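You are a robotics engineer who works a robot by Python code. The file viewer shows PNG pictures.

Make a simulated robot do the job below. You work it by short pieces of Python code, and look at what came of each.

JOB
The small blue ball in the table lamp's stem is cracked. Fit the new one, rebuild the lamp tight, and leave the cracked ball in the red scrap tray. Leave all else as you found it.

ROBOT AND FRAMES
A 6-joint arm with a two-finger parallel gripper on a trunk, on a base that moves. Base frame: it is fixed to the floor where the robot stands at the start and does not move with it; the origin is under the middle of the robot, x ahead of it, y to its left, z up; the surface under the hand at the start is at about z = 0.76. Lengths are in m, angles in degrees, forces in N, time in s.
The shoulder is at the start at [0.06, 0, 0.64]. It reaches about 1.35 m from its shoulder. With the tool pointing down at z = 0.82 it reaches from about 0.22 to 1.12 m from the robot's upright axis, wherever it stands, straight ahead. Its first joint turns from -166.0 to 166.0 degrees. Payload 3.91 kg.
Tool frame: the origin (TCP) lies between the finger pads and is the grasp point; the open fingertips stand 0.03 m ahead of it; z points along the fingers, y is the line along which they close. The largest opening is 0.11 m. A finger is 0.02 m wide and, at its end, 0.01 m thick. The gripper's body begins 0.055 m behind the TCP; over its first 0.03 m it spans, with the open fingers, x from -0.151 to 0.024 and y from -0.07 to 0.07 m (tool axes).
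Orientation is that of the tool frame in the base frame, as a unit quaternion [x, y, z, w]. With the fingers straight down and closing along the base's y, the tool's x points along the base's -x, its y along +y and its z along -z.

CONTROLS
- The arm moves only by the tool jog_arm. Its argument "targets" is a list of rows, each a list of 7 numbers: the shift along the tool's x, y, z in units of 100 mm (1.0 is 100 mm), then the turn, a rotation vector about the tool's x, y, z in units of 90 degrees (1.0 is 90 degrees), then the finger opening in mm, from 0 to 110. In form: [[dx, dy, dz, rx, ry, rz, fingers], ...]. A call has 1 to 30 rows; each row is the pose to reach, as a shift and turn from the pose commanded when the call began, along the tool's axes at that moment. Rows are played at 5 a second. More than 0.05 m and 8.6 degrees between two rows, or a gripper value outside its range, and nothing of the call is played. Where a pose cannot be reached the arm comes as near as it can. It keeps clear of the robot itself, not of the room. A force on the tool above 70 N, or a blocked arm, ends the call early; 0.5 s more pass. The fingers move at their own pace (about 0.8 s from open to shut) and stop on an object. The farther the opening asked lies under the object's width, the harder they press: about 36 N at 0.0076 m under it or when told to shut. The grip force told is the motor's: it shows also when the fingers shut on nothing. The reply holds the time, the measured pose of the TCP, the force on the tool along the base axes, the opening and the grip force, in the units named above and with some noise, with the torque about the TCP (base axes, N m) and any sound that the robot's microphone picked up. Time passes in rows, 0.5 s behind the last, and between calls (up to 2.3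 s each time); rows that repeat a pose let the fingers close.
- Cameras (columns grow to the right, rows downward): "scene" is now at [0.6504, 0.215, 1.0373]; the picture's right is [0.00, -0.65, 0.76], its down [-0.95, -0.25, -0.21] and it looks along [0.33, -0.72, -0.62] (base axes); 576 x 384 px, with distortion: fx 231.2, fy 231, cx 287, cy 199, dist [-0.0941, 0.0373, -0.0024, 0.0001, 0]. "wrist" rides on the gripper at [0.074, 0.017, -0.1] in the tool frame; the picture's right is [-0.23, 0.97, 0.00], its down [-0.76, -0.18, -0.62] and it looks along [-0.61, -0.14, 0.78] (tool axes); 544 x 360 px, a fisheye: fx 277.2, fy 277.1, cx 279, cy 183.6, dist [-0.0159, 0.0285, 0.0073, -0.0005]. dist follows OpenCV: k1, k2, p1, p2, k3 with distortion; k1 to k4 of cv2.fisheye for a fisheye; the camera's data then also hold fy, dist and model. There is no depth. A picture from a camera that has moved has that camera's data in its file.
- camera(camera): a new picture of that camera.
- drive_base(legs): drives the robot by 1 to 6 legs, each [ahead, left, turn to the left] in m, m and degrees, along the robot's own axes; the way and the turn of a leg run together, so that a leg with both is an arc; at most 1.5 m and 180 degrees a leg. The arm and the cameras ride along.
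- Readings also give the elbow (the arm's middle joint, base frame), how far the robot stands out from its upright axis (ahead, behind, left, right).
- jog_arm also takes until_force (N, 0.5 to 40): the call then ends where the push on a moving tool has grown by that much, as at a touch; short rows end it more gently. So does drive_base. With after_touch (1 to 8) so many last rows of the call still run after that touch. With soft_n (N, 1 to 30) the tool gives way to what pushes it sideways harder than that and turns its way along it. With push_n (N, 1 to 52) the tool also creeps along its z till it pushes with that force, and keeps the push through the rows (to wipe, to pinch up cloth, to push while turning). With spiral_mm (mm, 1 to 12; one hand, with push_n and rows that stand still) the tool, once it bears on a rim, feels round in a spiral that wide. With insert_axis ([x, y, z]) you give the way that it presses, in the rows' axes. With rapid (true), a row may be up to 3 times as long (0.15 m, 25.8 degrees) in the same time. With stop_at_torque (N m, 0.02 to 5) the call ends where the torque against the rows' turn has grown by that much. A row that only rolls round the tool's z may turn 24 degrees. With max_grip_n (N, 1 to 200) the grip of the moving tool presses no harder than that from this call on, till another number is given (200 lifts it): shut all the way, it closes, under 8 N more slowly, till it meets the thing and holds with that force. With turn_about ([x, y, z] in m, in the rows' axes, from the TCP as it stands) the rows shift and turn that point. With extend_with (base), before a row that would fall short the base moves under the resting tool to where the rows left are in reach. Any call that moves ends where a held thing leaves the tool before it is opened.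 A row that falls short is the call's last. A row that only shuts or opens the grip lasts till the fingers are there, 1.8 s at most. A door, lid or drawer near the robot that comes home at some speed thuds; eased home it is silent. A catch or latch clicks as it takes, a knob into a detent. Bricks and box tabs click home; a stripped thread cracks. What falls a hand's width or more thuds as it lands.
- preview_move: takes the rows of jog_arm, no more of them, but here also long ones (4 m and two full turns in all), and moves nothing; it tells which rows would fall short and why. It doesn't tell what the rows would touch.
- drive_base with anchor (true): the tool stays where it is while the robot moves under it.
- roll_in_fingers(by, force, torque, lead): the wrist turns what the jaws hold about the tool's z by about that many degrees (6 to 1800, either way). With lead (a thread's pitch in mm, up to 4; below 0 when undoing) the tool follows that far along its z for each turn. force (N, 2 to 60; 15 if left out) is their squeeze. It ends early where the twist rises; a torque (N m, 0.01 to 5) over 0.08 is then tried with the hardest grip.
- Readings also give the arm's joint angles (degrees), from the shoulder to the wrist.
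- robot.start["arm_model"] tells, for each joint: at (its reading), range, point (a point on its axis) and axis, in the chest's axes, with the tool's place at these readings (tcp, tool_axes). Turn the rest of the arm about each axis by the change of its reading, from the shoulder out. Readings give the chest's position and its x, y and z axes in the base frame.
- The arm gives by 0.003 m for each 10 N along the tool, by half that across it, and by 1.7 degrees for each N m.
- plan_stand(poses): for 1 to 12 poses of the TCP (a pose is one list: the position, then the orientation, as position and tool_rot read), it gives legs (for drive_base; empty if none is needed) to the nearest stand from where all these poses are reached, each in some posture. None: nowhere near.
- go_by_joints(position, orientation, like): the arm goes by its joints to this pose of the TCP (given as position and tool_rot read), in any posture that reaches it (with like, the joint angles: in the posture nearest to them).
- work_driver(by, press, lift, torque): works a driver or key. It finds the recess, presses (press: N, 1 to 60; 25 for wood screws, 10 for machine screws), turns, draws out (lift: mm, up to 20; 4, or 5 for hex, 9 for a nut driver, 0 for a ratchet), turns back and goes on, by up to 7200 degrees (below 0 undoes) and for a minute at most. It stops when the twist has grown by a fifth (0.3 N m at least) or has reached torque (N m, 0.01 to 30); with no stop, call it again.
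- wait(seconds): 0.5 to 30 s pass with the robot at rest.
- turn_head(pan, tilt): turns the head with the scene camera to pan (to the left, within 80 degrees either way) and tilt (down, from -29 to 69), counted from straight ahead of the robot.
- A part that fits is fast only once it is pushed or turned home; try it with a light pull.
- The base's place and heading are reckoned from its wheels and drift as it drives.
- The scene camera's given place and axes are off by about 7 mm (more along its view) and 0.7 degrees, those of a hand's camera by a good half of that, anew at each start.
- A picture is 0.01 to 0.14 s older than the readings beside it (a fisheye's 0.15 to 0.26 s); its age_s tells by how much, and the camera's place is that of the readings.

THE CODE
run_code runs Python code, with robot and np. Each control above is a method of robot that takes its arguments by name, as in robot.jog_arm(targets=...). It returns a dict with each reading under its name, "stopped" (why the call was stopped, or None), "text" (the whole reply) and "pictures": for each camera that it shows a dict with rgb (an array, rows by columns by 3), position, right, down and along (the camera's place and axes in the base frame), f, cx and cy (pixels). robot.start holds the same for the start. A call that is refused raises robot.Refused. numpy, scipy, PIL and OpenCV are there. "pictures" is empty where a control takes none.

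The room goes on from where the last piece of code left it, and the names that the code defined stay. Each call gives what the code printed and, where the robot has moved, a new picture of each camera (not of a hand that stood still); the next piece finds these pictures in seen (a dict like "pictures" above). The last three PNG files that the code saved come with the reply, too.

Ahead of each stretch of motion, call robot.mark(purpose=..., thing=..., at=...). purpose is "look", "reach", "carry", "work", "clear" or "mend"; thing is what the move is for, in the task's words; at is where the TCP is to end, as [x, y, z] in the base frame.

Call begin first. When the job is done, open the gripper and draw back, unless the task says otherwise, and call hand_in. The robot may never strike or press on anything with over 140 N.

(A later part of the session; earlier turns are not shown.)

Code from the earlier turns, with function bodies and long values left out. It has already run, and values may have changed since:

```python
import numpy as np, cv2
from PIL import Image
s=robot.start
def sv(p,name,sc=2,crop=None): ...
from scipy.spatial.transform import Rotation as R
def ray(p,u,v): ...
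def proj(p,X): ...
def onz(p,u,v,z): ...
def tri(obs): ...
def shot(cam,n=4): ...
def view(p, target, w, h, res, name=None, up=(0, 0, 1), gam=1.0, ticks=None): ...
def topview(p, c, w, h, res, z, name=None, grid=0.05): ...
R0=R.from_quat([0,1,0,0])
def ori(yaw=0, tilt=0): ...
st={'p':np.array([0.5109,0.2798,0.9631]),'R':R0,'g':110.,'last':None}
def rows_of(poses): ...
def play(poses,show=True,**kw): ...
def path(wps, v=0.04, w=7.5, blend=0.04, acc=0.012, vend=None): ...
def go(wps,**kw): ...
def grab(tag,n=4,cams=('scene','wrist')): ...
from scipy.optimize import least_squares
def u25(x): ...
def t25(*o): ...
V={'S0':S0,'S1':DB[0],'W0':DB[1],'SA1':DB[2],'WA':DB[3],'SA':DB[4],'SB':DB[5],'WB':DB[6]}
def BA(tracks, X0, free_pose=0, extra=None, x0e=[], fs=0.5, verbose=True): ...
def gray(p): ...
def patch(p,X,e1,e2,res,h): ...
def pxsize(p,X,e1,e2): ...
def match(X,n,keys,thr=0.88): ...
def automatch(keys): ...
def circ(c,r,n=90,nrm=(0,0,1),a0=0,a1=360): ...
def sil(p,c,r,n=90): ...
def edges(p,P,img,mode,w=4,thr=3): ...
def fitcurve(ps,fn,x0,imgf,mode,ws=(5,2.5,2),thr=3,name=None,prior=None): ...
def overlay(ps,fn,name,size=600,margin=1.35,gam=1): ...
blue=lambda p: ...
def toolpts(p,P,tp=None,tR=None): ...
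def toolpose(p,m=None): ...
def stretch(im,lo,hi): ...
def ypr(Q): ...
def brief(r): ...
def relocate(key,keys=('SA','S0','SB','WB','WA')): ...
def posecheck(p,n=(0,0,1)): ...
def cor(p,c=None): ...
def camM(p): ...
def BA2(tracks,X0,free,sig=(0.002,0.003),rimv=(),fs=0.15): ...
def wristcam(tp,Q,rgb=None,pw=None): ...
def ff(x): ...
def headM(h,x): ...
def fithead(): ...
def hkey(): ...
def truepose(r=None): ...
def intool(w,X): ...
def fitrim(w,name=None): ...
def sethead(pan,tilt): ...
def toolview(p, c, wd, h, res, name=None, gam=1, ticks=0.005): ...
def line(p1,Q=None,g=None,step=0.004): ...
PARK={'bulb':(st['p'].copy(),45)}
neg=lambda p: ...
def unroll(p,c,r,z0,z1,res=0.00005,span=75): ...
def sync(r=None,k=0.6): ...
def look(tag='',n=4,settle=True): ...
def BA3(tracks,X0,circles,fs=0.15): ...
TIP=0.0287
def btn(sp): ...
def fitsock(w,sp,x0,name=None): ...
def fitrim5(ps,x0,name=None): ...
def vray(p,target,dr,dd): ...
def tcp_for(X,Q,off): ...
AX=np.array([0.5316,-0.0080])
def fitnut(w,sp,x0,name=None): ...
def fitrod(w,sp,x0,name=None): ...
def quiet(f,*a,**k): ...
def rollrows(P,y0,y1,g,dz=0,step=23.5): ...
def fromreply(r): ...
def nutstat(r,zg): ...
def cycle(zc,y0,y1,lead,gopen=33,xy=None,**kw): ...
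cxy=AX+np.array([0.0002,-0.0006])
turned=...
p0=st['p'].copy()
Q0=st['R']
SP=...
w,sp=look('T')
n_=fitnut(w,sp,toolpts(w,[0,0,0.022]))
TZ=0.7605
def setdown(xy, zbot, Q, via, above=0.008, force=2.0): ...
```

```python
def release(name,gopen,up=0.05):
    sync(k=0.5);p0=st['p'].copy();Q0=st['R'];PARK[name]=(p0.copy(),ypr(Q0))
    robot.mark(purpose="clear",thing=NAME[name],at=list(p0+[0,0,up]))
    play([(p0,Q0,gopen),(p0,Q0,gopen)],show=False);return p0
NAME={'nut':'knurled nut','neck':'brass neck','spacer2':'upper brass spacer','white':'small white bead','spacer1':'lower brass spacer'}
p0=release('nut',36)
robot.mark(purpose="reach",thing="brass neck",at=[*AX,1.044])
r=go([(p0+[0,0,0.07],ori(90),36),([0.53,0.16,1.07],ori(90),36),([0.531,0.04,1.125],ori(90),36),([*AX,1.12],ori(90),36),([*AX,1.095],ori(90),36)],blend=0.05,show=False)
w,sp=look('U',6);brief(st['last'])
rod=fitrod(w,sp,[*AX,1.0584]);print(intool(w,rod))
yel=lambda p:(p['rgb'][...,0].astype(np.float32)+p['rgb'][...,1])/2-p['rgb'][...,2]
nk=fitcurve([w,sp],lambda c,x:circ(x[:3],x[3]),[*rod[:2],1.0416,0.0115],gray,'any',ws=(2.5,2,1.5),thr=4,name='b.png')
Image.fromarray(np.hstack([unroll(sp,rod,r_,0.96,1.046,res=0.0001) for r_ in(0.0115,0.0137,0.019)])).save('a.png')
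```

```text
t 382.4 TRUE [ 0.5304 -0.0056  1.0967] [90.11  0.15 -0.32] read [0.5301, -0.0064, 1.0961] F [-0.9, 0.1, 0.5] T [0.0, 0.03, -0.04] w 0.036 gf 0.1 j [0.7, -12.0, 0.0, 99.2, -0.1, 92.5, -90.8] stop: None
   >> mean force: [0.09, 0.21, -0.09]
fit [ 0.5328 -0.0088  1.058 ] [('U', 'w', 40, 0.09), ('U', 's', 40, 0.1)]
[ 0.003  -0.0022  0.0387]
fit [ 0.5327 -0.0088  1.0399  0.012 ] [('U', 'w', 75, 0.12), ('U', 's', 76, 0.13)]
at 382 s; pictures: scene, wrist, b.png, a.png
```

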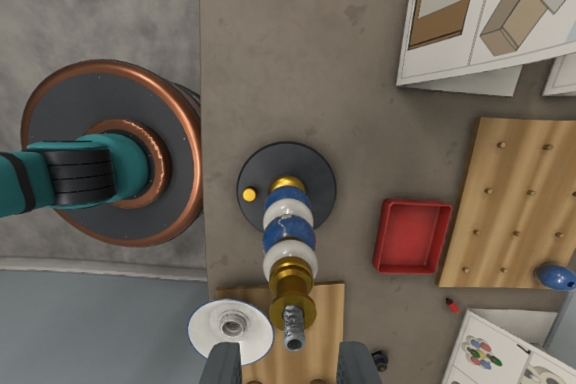

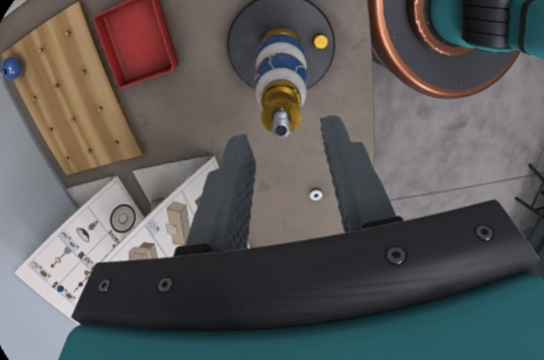

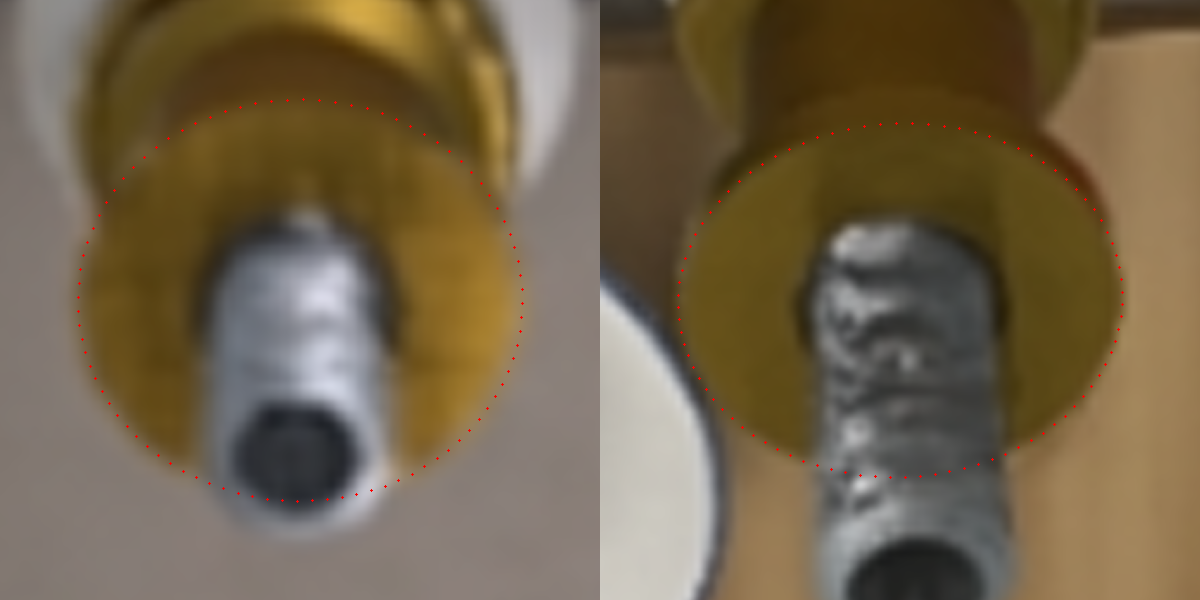

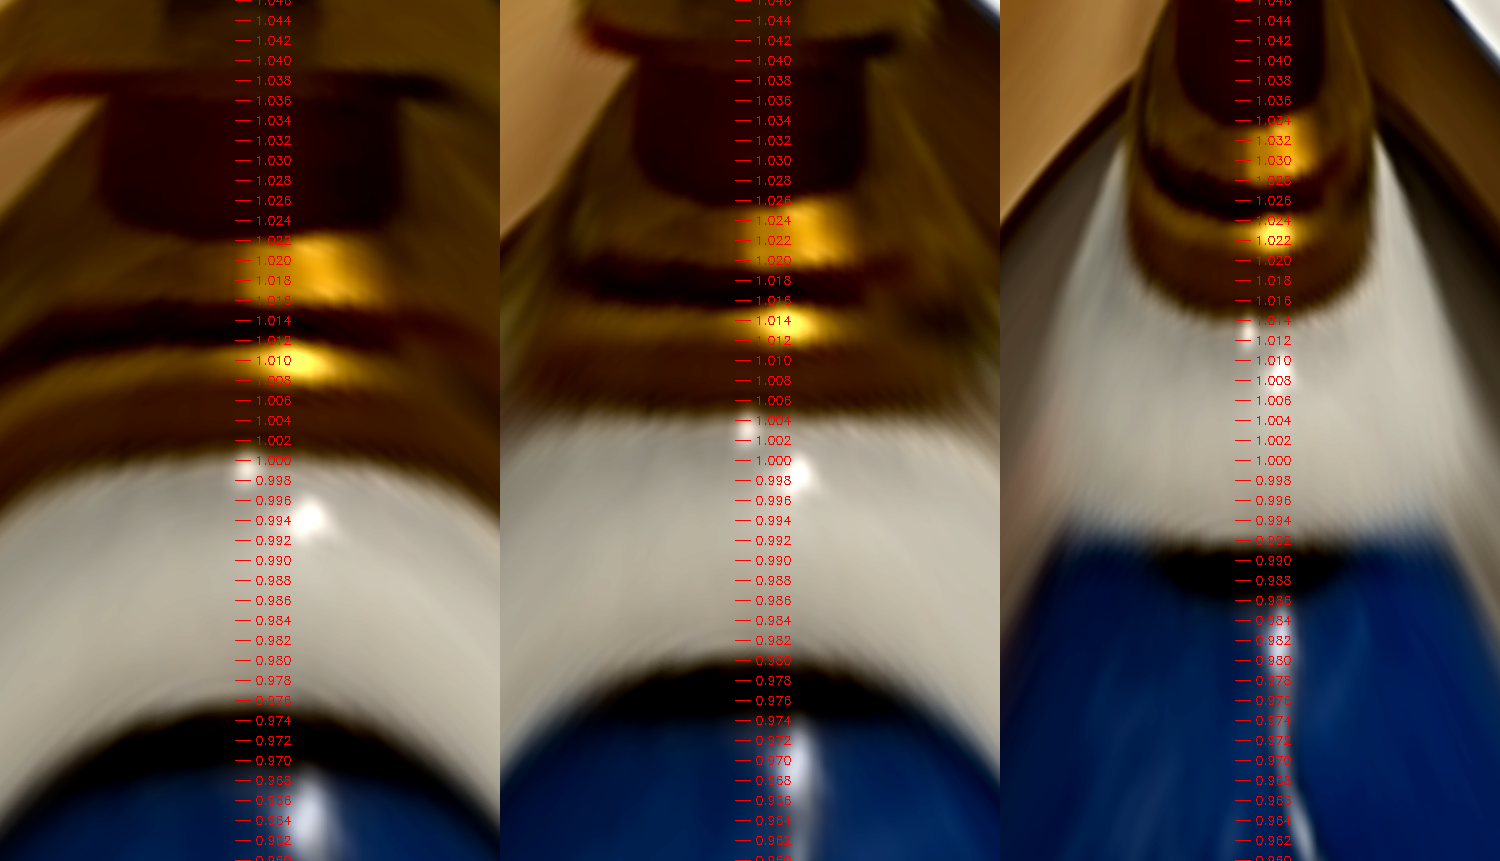

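```python
AX90=np.array([0.5328,-0.0088])
def pick_on_rod(name,tipz,gopen,grip=15,xy=None):
    xy=AX90 if xy is None else xy
    sync(k=0.5);P=np.array([*xy,tipz+TIP])
    r=go([([*xy,max(P[2]+0.02,st['p'][2]-0.02)],ori(90),gopen),(P+[0,0,0.004],ori(90),gopen)],v=0.02,acc=0.008,show=False)
    sync(k=0.5);print('near',st['p'],r['force'])
    r=play([(P,ori(90),gopen),(P,ori(90),0),(P,ori(90),0)],max_grip_n=grip)
    return r
def lift_off(ztop,force=6):
    # rise along the rod's axis until the TCP is at ztop
    sync(k=0.5);p0=st['p'].copy()
    zs=np.linspace(p0[2],ztop,int(np.ceil((ztop-p0[2])/0.005))+1)[1:]
    return play([(np.array([p0[0],p0[1],z]),st['R'],0) for z in zs],until_force=force)
r=pick_on_rod('neck',1.0140,33)
if 0.021<r['gripper_width']<0.025:
    robot.mark(purpose="carry",thing="brass neck",at=[*SP['neck'],0.791])
    r=lift_off(1.0584+0.031+0.012)
    w,sp=look('V',settle=False)
    Image.fromarray(np.hstack([toolview(p,[0,0,0.04],0.06,0.09,0.0001,gam=0.8) for p in(w,sp)])).save('a.png')
```

```text
near [ 0.5335 -0.0105  1.0459] [0.4, 0.6, 0.3]
t 385.1 TRUE [ 0.5338 -0.0087  1.0432] [90.12  0.16  0.27] read [0.5326, -0.0112, 1.0416] F [-0.3, 0.5, 2.8] T [-0.04, -0.08, 0.01] w 0.0238 gf 14.1 j [1.0, -11.9, 0.0, 104.7, -0.2, 87.4, -91.1] stop: None
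   >> mean force: [-0.1, 0.22, 3.02]
t 388.2 TRUE [ 0.5322 -0.0078  1.1008] [90.12  0.16  0.36] read [0.5324, -0.0076, 1.0995] F [-0.2, 0.4, -1.1] T [0.03, 0.02, 0.0] w 0.0238 gf 14.4 j [0.9, -11.5, 0.0, 98.3, -0.2, 93.5, -91.0] stop: None
at 388 s; pictures: scene, wrist, a.png
```

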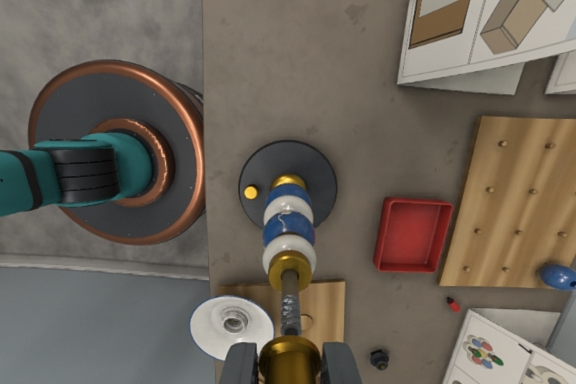

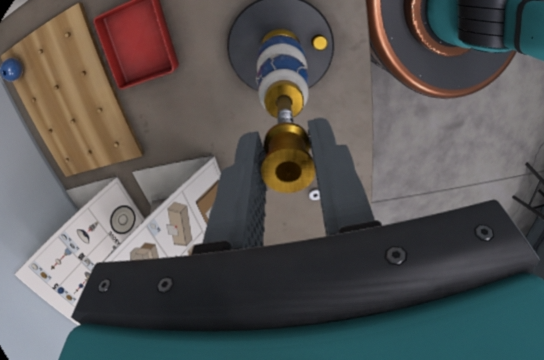

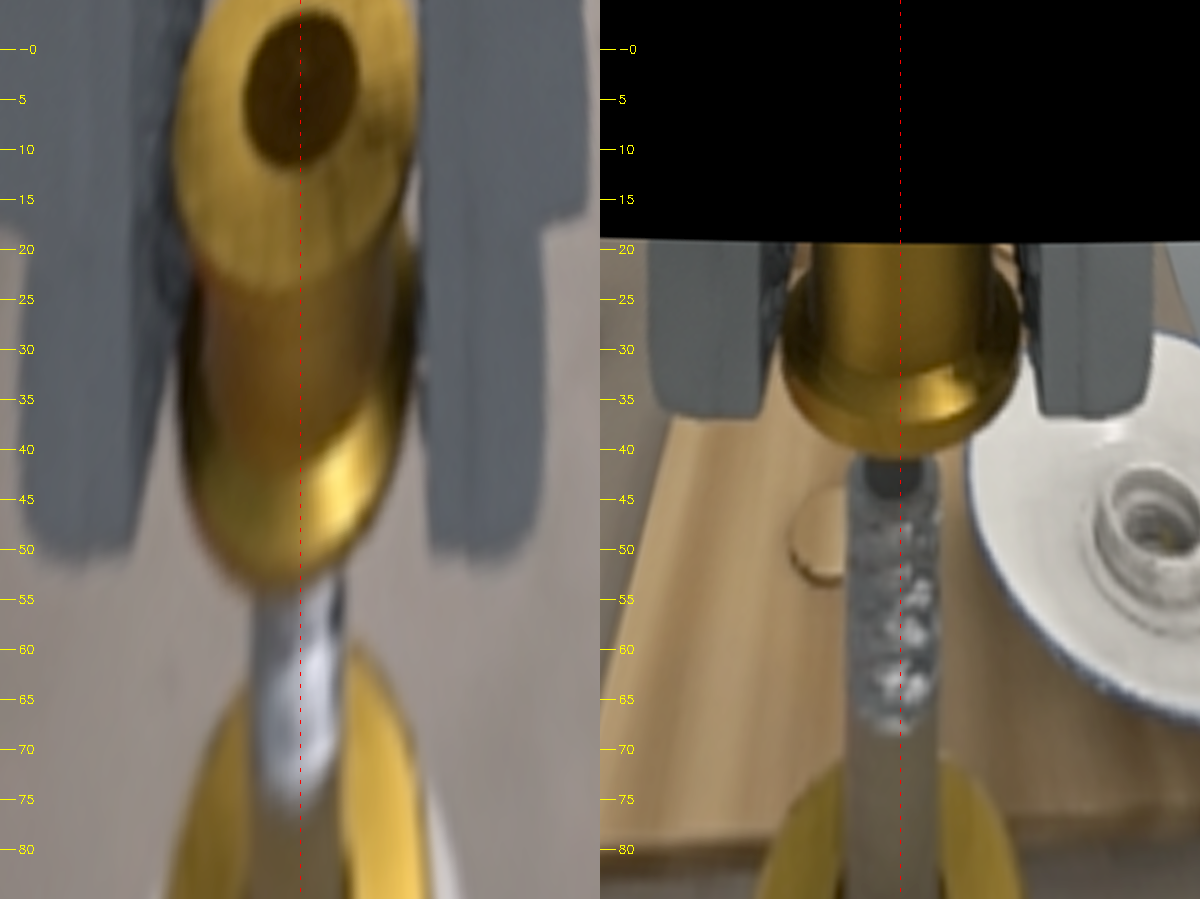

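```python
sync(k=0.5)
VIA=[([0.532,0.02,1.115],ori(90),0),([0.525,0.15,1.07],ori(90),0)]
r=setdown(SP['neck'],0.0293,ori(90),VIA)
if r['stopped'] and 'force' in r['stopped']:
    p0=release('neck',35)
    robot.mark(purpose="reach",thing="upper brass spacer",at=[*AX90,1.034])
    BACK=lambda p0,g:[(p0+[0,0,0.08],ori(90),None),([0.53,0.14,1.07],ori(90),g),([0.532,0.035,1.122],ori(90),g),([*AX90,1.118],ori(90),g),([*AX90,1.075],ori(90),g)]
    r=go(BACK(p0,38),blend=0.05,show=False)
    w,sp=look('X',4);brief(st['last'])
    rod=fitrod(w,sp,[*AX90,1.0584]);print(intool(w,rod))
    s2=fitcurve([w,sp],lambda c,x:circ(x[:3],x[3]),[*AX90,1.014,0.013],yel,'down',ws=(2.5,2,1.5),thr=4,name='b.png')
    Image.fromarray(np.hstack([unroll(sp,AX90,r_,0.97,1.025,res=0.00007) for r_ in(0.005,0.0137,0.019)])).save('a.png')
```

```text
above [0.4918 0.2304 0.7984] [89.8088 -0.1502 -0.025 ]
t 393.4 TRUE [0.4919 0.2304 0.7906] [90.11 -0.27 -0.  ] read [0.4915, 0.2306, 0.7901] F [-0.4, -0.3, 1.2] T [0.0, 0.02, 0.02] w 0.0238 gf 14.2 j [-28.0, -5.3, 0.0, 125.8, 0.3, 59.3, -62.2] stop: stopped in row 7: the force on the tool changed by as much as was asked; the commanded pose now lies on the row's line, as far along as the tool got
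   >> stopped in row 7: the force on the tool changed by as much as was asked; the commanded pose now lies on the row's line, as far along as the tool got
t 398.5 TRUE [ 0.5323 -0.0082  1.0755] [89.73  0.16  0.13] read [0.5315, -0.0076, 1.0749] F [-0.2, 0.0, -0.4] T [-0.04, -0.02, 0.02] w 0.0375 gf 0.2 j [1.0, -11.9, 0.0, 101.3, -0.2, 90.7, -90.7] stop: None
   >> mean force: [0.21, 0.08, -0.01]
fit [ 0.533  -0.0085  1.0577] [('X', 'w', 40, 0.03), ('X', 's', 0, None)]
[ 0.0002 -0.0007  0.0177]
fit [ 0.533  -0.0088  1.0125  0.0138] [('X', 'w', 78, 0.12), ('X', 's', 57, 0.09)]
at 398 s; pictures: scene, wrist, b.png, a.png
```

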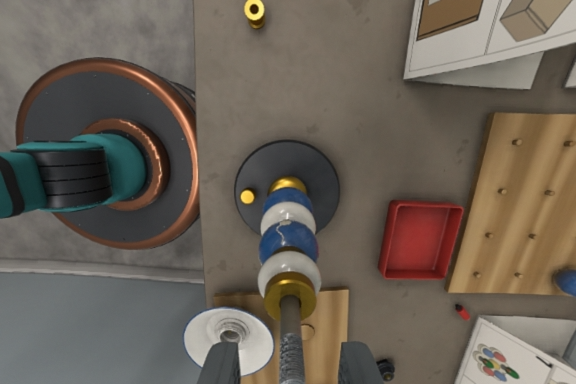

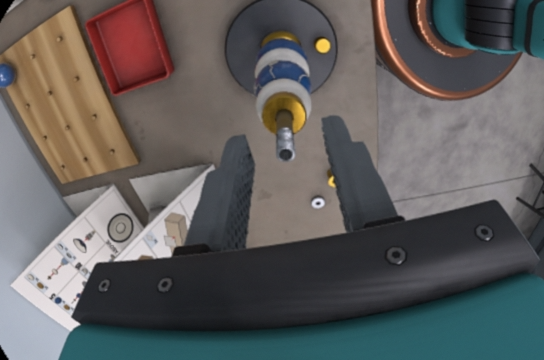

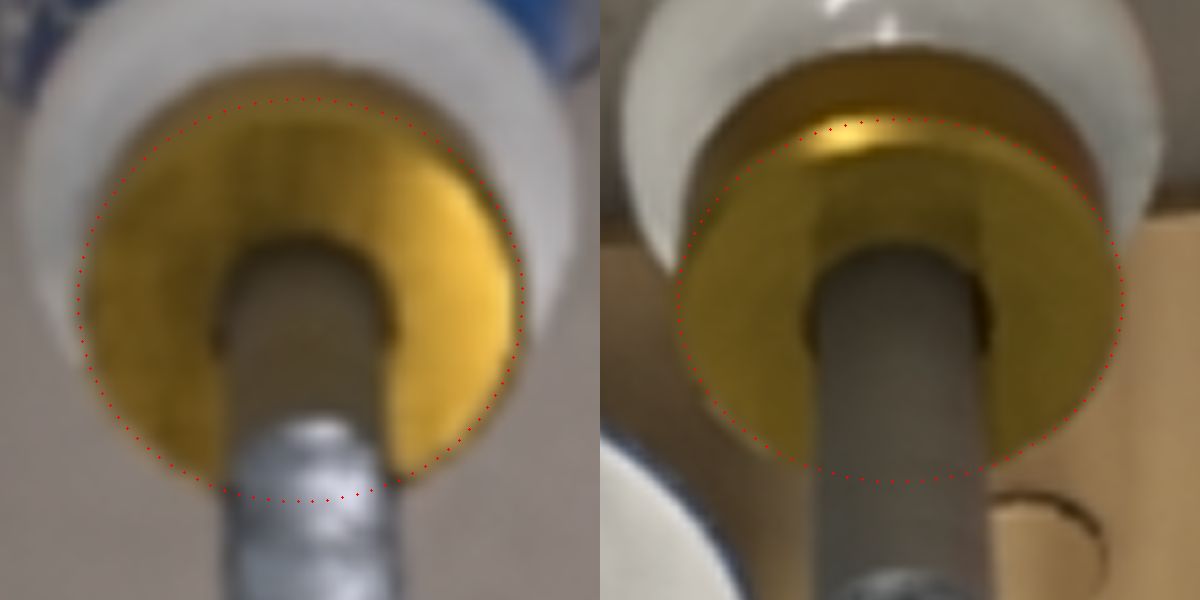

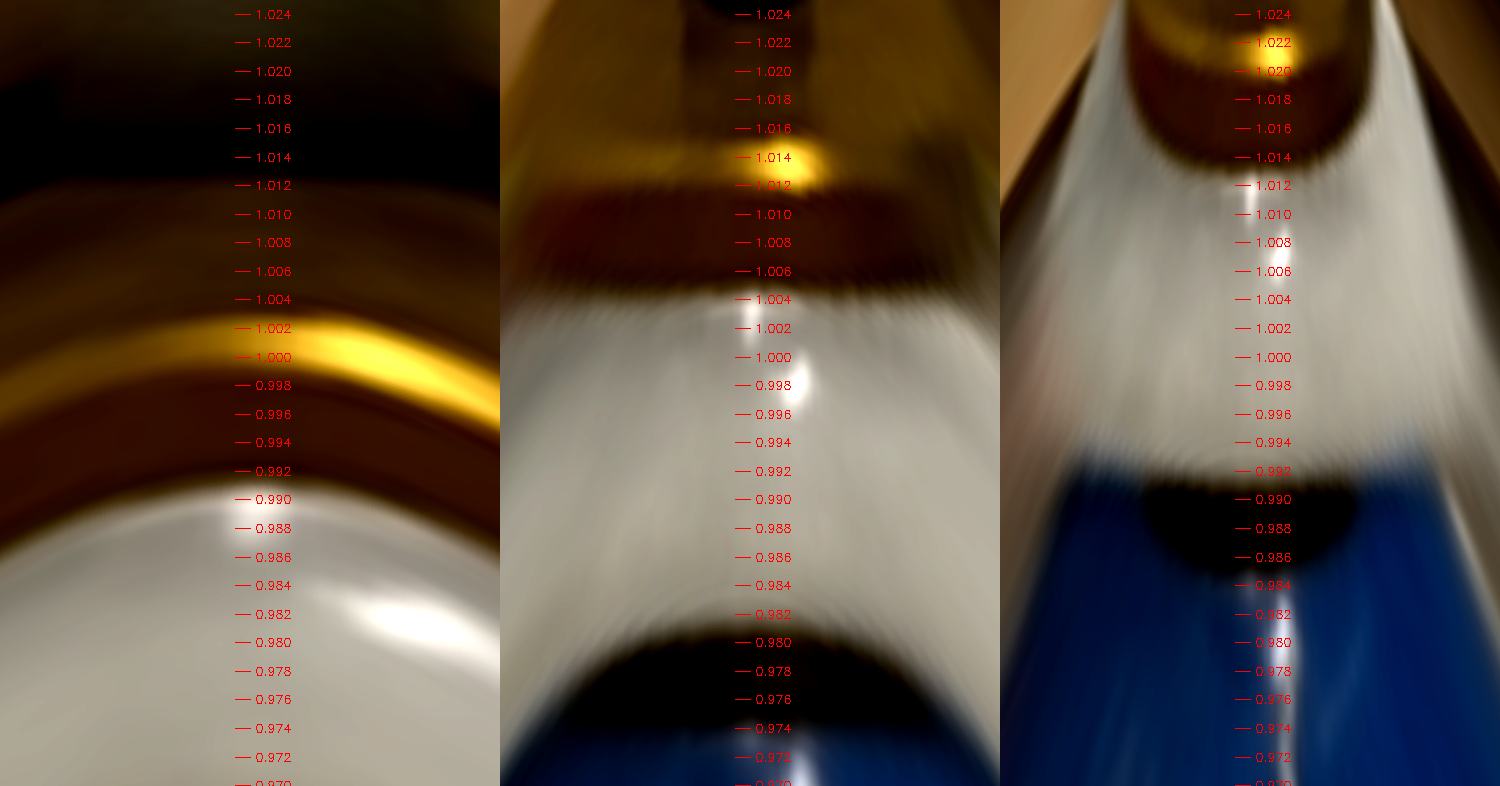

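```python
AX90=np.array([0.5329,-0.0087])
r=pick_on_rod('spacer2',1.0060,36)
assert 0.025<r['gripper_width']<0.029
robot.mark(purpose="carry",thing="upper brass spacer",at=[*SP['spacer2'],0.792])
r=lift_off(1.0584+0.031+0.010)
assert not r['stopped']
w,sp=look('Y',settle=False)
Image.fromarray(np.hstack([toolview(p,[0,0,0.04],0.06,0.09,0.0001,gam=0.8) for p in(w,sp)])).save('a.png')
```

```text
near [ 0.5332 -0.0082  1.0391] [-0.9, -0.1, -0.3]
t 400.7 TRUE [ 0.5333 -0.0092  1.0352] [90.07  0.17 -0.02] read [0.5328, -0.0096, 1.0361] F [0.4, 0.0, -0.1] T [0.02, 0.02, -0.01] w 0.0269 gf 13.7 j [1.1, -12.1, 0.0, 105.6, -0.2, 86.3, -91.1] stop: None
   >> mean force: [0.24, 0.28, 0.71]
t 403.8 TRUE [ 0.5327 -0.0082  1.0987] [90.07  0.17 -0.02] read [0.5319, -0.0094, 1.0985] F [-0.1, -0.1, -0.1] T [0.03, 0.0, 0.03] w 0.0269 gf 13.6 j [1.0, -11.6, 0.0, 98.6, -0.2, 92.9, -91.0] stop: None
at 404 s; pictures: scene, wrist, a.png
```

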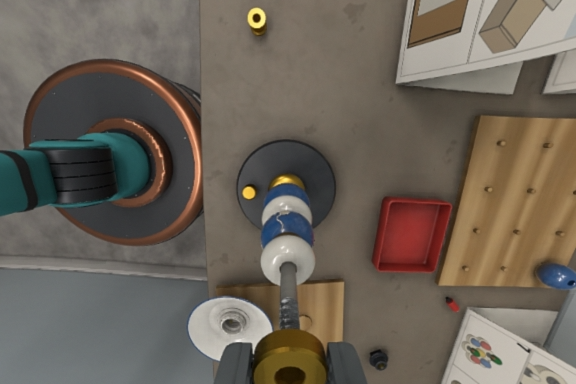

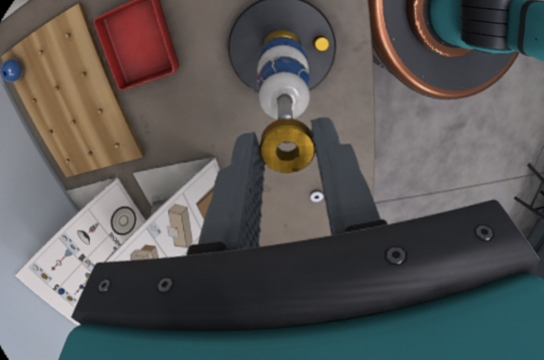

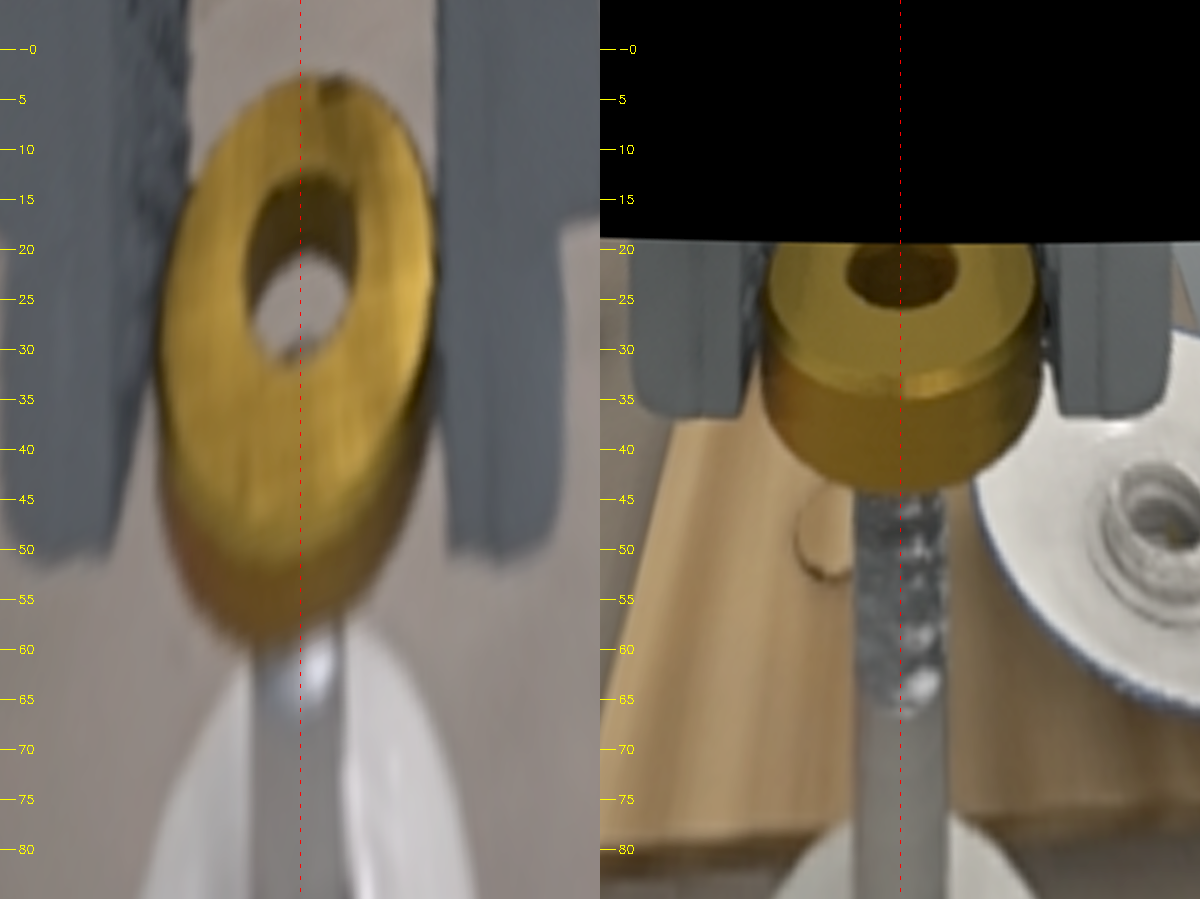

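```python
sync(k=0.5)
r=setdown(SP['spacer2'],0.0316,ori(90),[([0.534,0.02,1.115],ori(90),0),([0.555,0.15,1.07],ori(90),0)])
assert r['stopped'] and 'force' in r['stopped']
p0=release('spacer2',38)
robot.mark(purpose="reach",thing="small white bead",at=[*AX90,1.015])
BACK=lambda p0,g,z:[(p0+[0,0,0.08],ori(90),None),([0.53,0.14,1.07],ori(90),g),([0.532,0.035,1.122],ori(90),g),([*AX90,1.118],ori(90),g),([*AX90,z],ori(90),g)]
r=go(BACK(p0,50,1.06),blend=0.05,show=False)
w,sp=look('Z',4);brief(st['last'])
def ellsil(p,c,a,b,n=90,nrm=(0,0,1)):
    # outline of a spheroid (radius a, half height b)
    nrm=np.array(nrm,float);nrm/=np.linalg.norm(nrm);Sm=np.eye(3)*a+np.outer(nrm,nrm)*(b-a);Si=np.linalg.inv(Sm)
    return sil({'position':Si@(p['position']-c)},np.zeros(3),1.0,n)@Sm.T+c
wb=fitcurve([w,sp],lambda c,x:ellsil(c,x[:3],x[3],x[4]),[*AX90,0.9935,0.019,0.013],gray,'down',ws=(3,2,1.5),thr=4,name='a.png')
```

```text
above [0.5699 0.2291 0.8003] [90.0043 -0.1046 -0.0051]
t 409.4 TRUE [0.5699 0.2297 0.7925] [90.02 -0.21 -0.03] read [0.5681, 0.2302, 0.7919] F [0.4, 0.6, 0.6] T [0.0, 0.01, -0.01] w 0.0269 gf 13.3 j [-24.2, 1.1, 0.0, 118.7, 0.2, 59.9, -65.9] stop: stopped in row 8: the force on the tool changed by as much as was asked; the commanded pose now lies on the row's line, as far along as the tool got
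   >> stopped in row 8: the force on the tool changed by as much as was asked; the commanded pose now lies on the row's line, as far along as the tool got
t 414.4 TRUE [ 0.5326 -0.0078  1.0606] [90.12  0.4  -0.03] read [0.5322, -0.0079, 1.0605] F [0.4, 1.3, -0.3] T [0.04, 0.01, 0.0] w 0.0502 gf 0.1 j [0.8, -12.0, 0.0, 102.9, -0.4, 89.0, -90.9] stop: None
   >> mean force: [0.42, -0.16, -0.33]
fit [ 0.5328 -0.0087  0.9938  0.0188  0.0134] [('Z', 'w', 80, 0.13), ('Z', 's', 77, 0.13)]
at 414 s; pictures: scene, wrist, a.png
```

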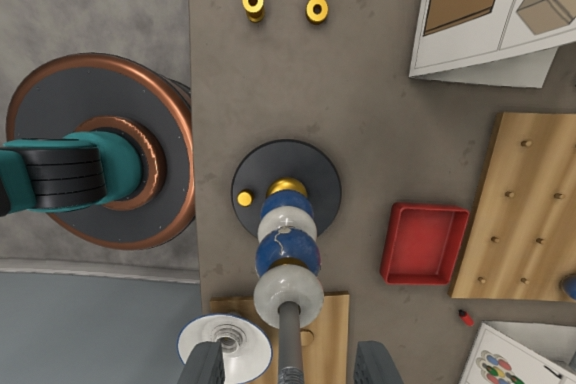

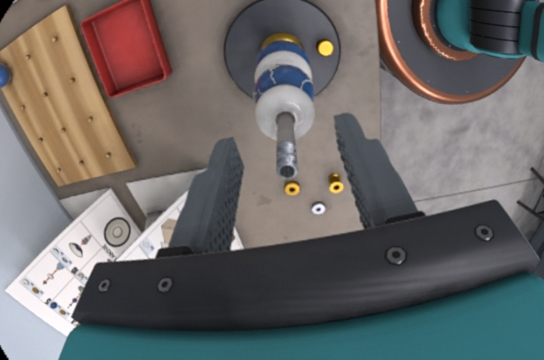

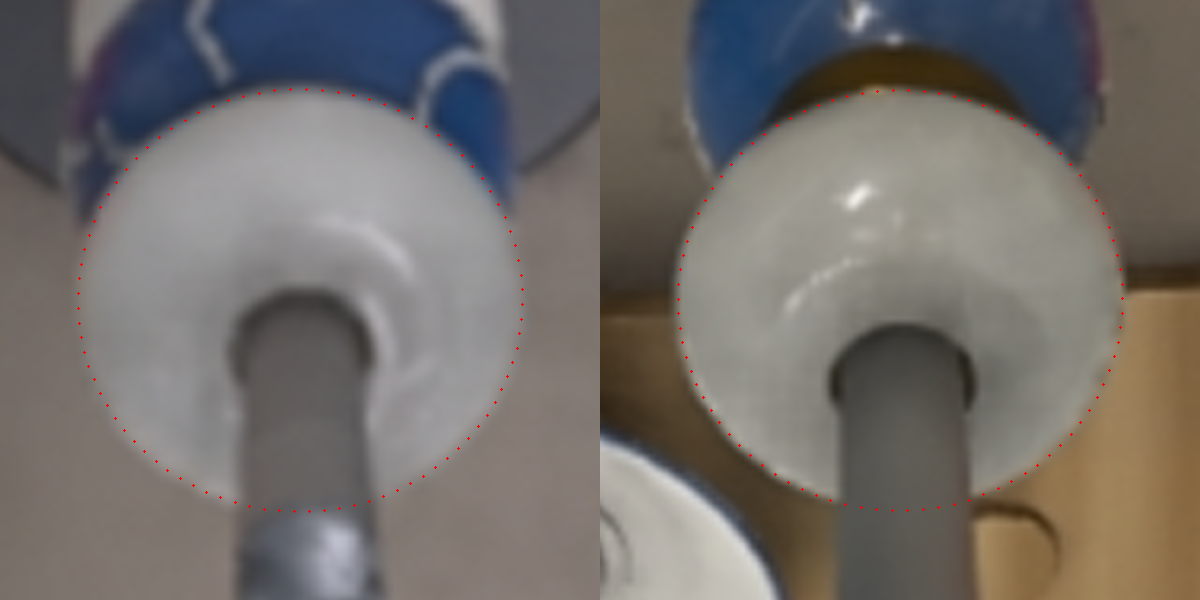

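```python
r=pick_on_rod('white',0.9868,47)
assert 0.035<r['gripper_width']<0.04
zg=truepose()[0][2]
robot.mark(purpose="carry",thing="small white bead",at=[*SP['white'],0.792])
r=lift_off(1.0584+0.032+0.010)
assert not r['stopped']
sync(k=0.5)
r=setdown(SP['white'],zg-0.9838,ori(90),[([0.532,0.02,1.115],ori(90),0),([0.505,0.15,1.07],ori(90),0)])
print(TZ+zg-0.9838)
```

```text
near [ 0.5328 -0.0091  1.0192] [-0.5, -0.5, -0.5]
t 416.9 TRUE [ 0.5338 -0.0091  1.0157] [89.64 -0.1   0.15] read [0.5331, -0.0097, 1.0157] F [0.4, 0.4, -0.3] T [-0.03, 0.02, 0.0] w 0.0368 gf 12.4 j [1.2, -12.0, 0.0, 107.6, 0.1, 84.4, -90.8] stop: None
   >> mean force: [-0.27, -0.22, -0.03]
t 420.8 TRUE [ 0.534  -0.0084  1.1001] [89.62 -0.1   0.14] read [0.533, -0.0092, 1.1001] F [0.8, 0.4, -0.5] T [0.03, 0.0, -0.01] w 0.0368 gf 12.8 j [1.1, -11.5, 0.0, 98.3, 0.1, 93.2, -90.7] stop: None
above [0.4893 0.1705 0.8008] [90.0407  0.0587 -0.0951]
t 426.0 TRUE [0.4893 0.1697 0.7929] [90.08  0.12 -0.16] read [0.4877, 0.1702, 0.7924] F [-0.2, 0.1, 0.5] T [0.01, 0.02, 0.03] w 0.0368 gf 13.5 j [-21.7, -8.1, 0.0, 128.2, -0.2, 59.7, -68.3] stop: stopped in row 7: the force on the tool changed by as much as was asked; the commanded pose now lies on the row's line, as far along as the tool got
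   >> stopped in row 7: the force on the tool changed by as much as was asked; the commanded pose now lies on the row's line, as far along as the tool got
0.7924133510915423
at 426 s; pictures: scene, wrist
```

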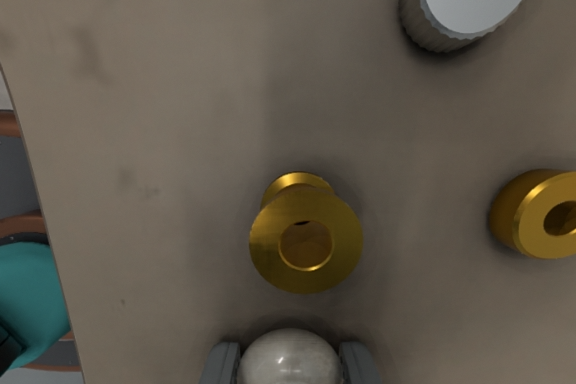

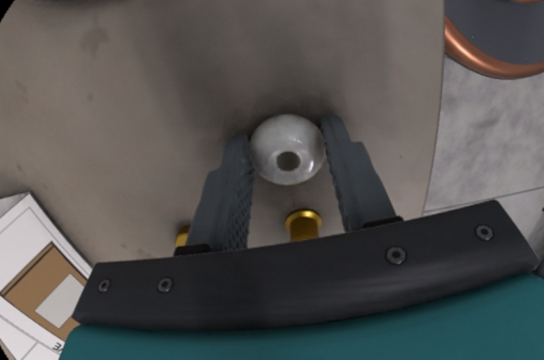

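```python
p0=release('white',47)
robot.mark(purpose="reach",thing="lower brass spacer",at=[*AX90,1.006])
r=go(BACK(p0,40,1.04),blend=0.05,show=False)
w,sp=look('AA',4);brief(st['last'])
s1=fitcurve([w,sp],lambda c,x:circ(x[:3],0.0138),[*AX90,0.9825],yel,'down',ws=(2.5,2,1.5),thr=4,name='b.png')
old=fitcurve([w,sp],lambda c,x:sil(c,x[:3],x[3]),[*AX90,0.952,0.0225],blue,'down',ws=(3,2,1.5),thr=4,name='c.png')
Image.fromarray(np.hstack([unroll(sp,AX90,r_,0.96,0.995,res=0.00007) for r_ in(0.0137,)])).save('a.png')
```

```text
t 431.0 TRUE [ 0.5331 -0.0089  1.0416] [90.2  -0.08 -0.04] read [0.5319, -0.0096, 1.0408] F [0.4, -0.4, -0.5] T [-0.01, -0.02, 0.01] w 0.0408 gf 0.0 j [1.2, -12.1, 0.0, 105.0, 0.1, 87.0, -91.3] stop: None
   >> mean force: [-0.19, 0.32, -0.07]
fit [ 0.5328 -0.0088  0.9823] [('AA', 'w', 79, 0.08), ('AA', 's', 64, 0.1)]
fit [ 0.5327 -0.0083  0.9547  0.0223] [('AA', 'w', 61, 0.14), ('AA', 's', 64, 0.1)]
at 431 s; pictures: scene, wrist, b.png, c.png, a.png
```

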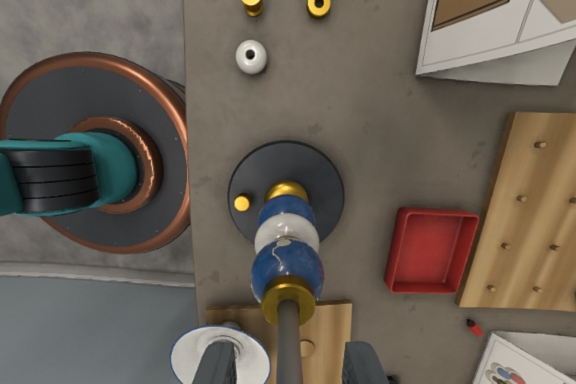

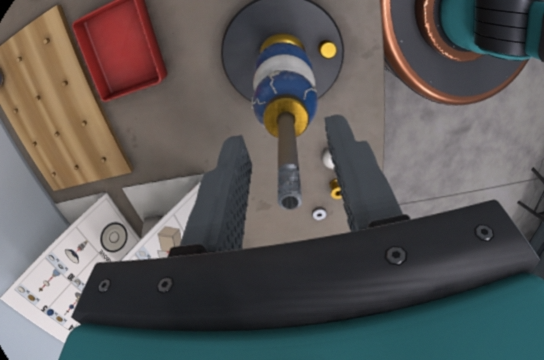

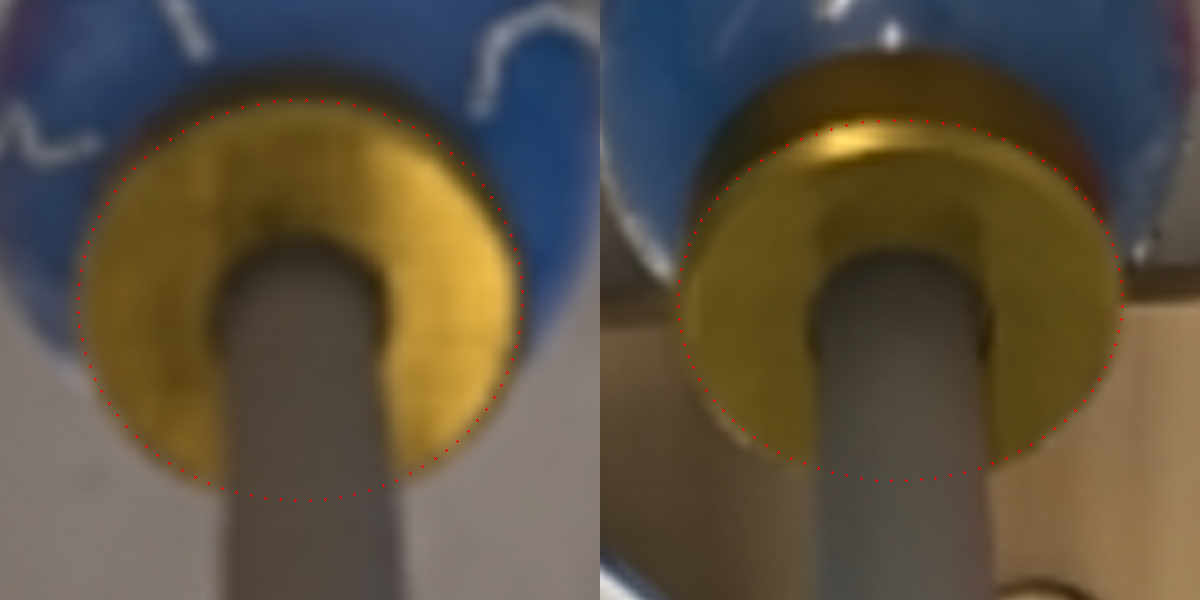

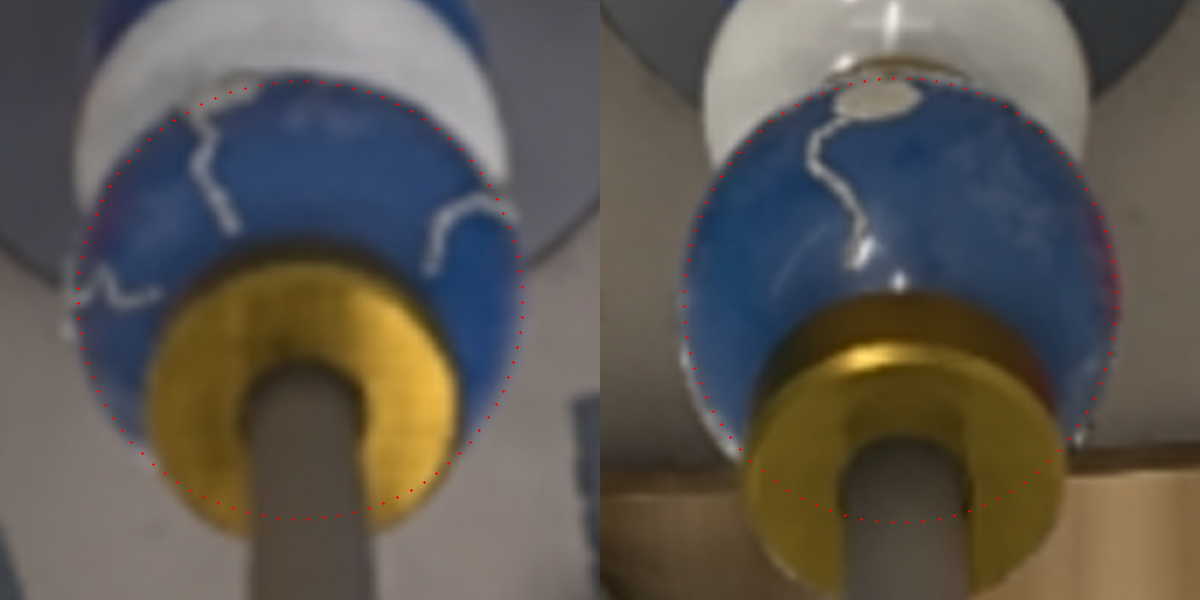

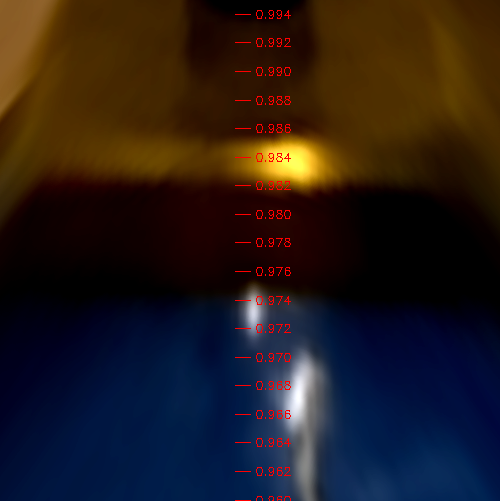

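```python
sync(k=0.5)
P=np.array([*AX90,0.9772+TIP])
r=go([(P+[0,0,0.010],ori(90),36)],v=0.015,acc=0.008,show=False);sync(k=0.5);print(st['p'])
r=play([(P+[0,0,dz],ori(90),36) for dz in(0.007,0.004,0.002,0)],until_force=2.5)
assert not r['stopped']
r=play([(P,ori(90),0),(P,ori(90),0)],max_grip_n=15)
assert 0.025<r['gripper_width']<0.029
zg=truepose()[0][2]
robot.mark(purpose="carry",thing="lower brass spacer",at=[*SP['spacer1'],0.793])
r=lift_off(1.0584+0.033+0.010)
assert not r['stopped']
sync(k=0.5)
r=setdown(SP['spacer1'],zg-0.9735,ori(90),[([0.534,0.02,1.115],ori(90),0),([0.56,0.15,1.07],ori(90),0)])
print(TZ+zg-0.9735)
```

```text
[ 0.5336 -0.009   1.0146]
t 433.6 TRUE [ 0.5326 -0.0082  1.0056] [89.84 -0.05  0.17] read [0.5319, -0.0091, 1.0057] F [-0.1, -0.4, -0.2] T [0.03, -0.03, 0.04] w 0.0357 gf 0.1 j [1.1, -12.0, 0.0, 108.7, 0.1, 83.4, -90.9] stop: None
t 434.6 TRUE [ 0.5327 -0.0082  1.0055] [89.85 -0.05  0.27] read [0.532, -0.0091, 1.0057] F [0.0, 0.3, 0.3] T [0.03, 0.01, 0.01] w 0.0267 gf 13.3 j [1.1, -12.0, 0.0, 108.7, 0.0, 83.5, -90.9] stop: None
   >> mean force: [-0.16, 0.21, 0.33]
t 439.1 TRUE [ 0.5319 -0.0088  1.1007] [89.85 -0.05  0.27] read [0.5312, -0.0092, 1.0995] F [-0.3, 0.8, -0.5] T [0.0, 0.0, 0.01] w 0.0267 gf 13.6 j [1.1, -11.6, 0.0, 98.4, 0.0, 93.4, -91.0] stop: None
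above [0.5715 0.1709 0.8013] [90.1354  0.0471 -0.116 ]
t 444.4 TRUE [0.5707 0.1701 0.7927] [90.26  0.08 -0.22] read [0.5694, 0.1685, 0.7926] F [-0.5, 0.1, 1.2] T [0.02, -0.03, 0.0] w 0.0267 gf 13.4 j [-18.5, -0.8, 0.0, 120.9, -0.2, 59.7, -71.7] stop: stopped in row 8: the force on the tool changed by as much as was asked; the commanded pose now lies on the row's line, as far along as the tool got
   >> stopped in row 8: the force on the tool changed by as much as was asked; the commanded pose now lies on the row's line, as far along as the tool got
0.7924864920574974
at 444 s; pictures: scene, wrist
```

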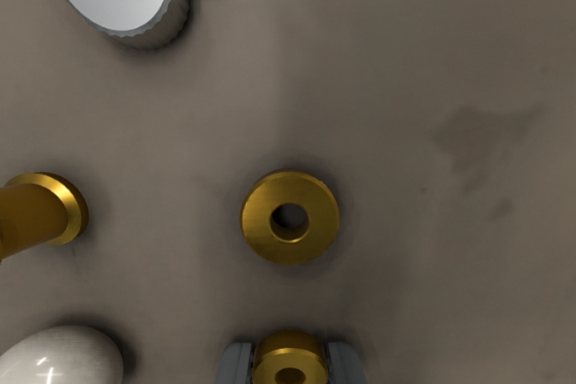

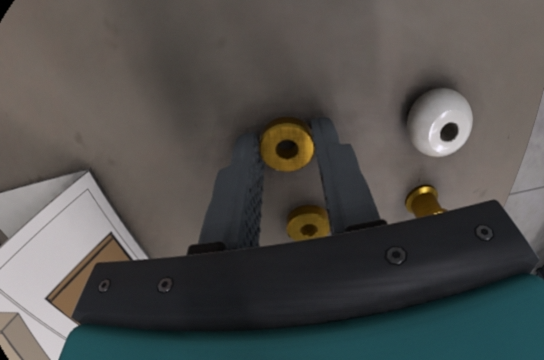

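```python
AM=s['arm_model'];JI=[0,1,3,4,5,6]
CH=np.array([0.0603,0,0.639])
def fk(q):
    Rr=R.identity();t=np.zeros(3);pts=[]
    for i,a in zip(JI,q):
        p=np.array(AM['point'][i]);ax=np.array(AM['axis'][i]);ax/=np.linalg.norm(ax)
        pts.append(Rr.apply(p)+t+CH)
        Ri=R.from_rotvec(ax*np.radians(a-AM['at'][i]));t=t+Rr.apply(p-Ri.apply(p));Rr=Rr*Ri
    return Rr.apply(AM['tcp'])+t+CH,Rr*R0,np.array(pts)
def ik(p,Q,q0):
    def f(q):
        a,B,_=fk(q);return np.r_[(a-p)*10,(B*Q.inv()).as_rotvec()]
    return least_squares(f,q0).x
def segd(X,a,b):
    t=np.clip((X-a)@(b-a)/((b-a)@(b-a)),0,1);return np.linalg.norm(X-(a+t*(b-a)))
def armclear(p,Q,q0,top=1.0584):
    q=ik(p,Q,q0);pts=fk(q)[2];Xs=[np.array([*AX,z]) for z in np.arange(0.9,top+1e-6,(top-0.9)/8)]
    return q,dict(upper=min(segd(X,pts[1],pts[2]) for X in Xs),chord=min(segd(X,pts[2],pts[4]) for X in Xs),fore=min(min(segd(X,pts[2],pts[3]),segd(X,pts[3],pts[4])) for X in Xs))
BO=np.array([0.0008,0,0.022])
# new ball from the head camera's views
nb=fitcurve([V[k] for k in('S0','SA','SD','SQ','SV')],lambda c,x:sil(c,x[:3],x[3],40),[1.025,-0.163,0.794,0.0225],blue,'down',ws=(2.5,2,1.5),thr=4,name='a.png')
for nm,X,Q,j7 in(('lamp',[*AX,0.953],ori(-90,-28),90),('tray',[0.755,-0.09,0.786],ori(-110,-15),100),('new168',nb[:3],ori(-168,-28),158),('new160',nb[:3],ori(-160,-28),150)):
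    q,c=armclear(tcp_for(X,Q,BO),Q,[5,10,90,0,70,j7]);print(nm,q.round(1),{k:round(float(v),3) for k,v in c.items()})
o,d=ray(wristcam(np.zeros(3),R.identity()),290,243);print('palm edge',o+d*(0.024-o[0])/d[0])
# surroundings
topview(cor(V['SD']),[0.92,-0.13],0.45,0.45,0.0004,0.7605,'b.png',grid=0.02);
topview(cor(V['SA']),[0.92,-0.13],0.45,0.45,0.0004,0.7605,'c.png',grid=0.02);
```

```text
fit [ 1.0252 -0.163   0.7936  0.0214] [('S0', 's', 40, 0.01), ('A2', 's', 40, 0.01), ('D', 's', 40, 0.01), ('Q', 's', 0, None), ('V', 's', 29, 0.09)]
lamp [ 13.5  -9.9 113.   27.   84.6  72.1] {'upper': 0.495, 'chord': 0.142, 'fore': 0.143}
tray [ 12.   13.3 103.1  16.5  62.5  90.5] {'upper': 0.328, 'chord': 0.098, 'fore': 0.106}
new168 [ 12.   31.4  77.   14.9  46.9 148.1] {'upper': 0.161, 'chord': 0.098, 'fore': 0.108}
new160 [ 12.9  32.1  75.8  19.2  49.9 137.6] {'upper': 0.159, 'chord': 0.104, 'fore': 0.112}
palm edge [ 0.024   0.0042 -0.0572]
at 444 s; pictures: a.png, b.png, c.png
```

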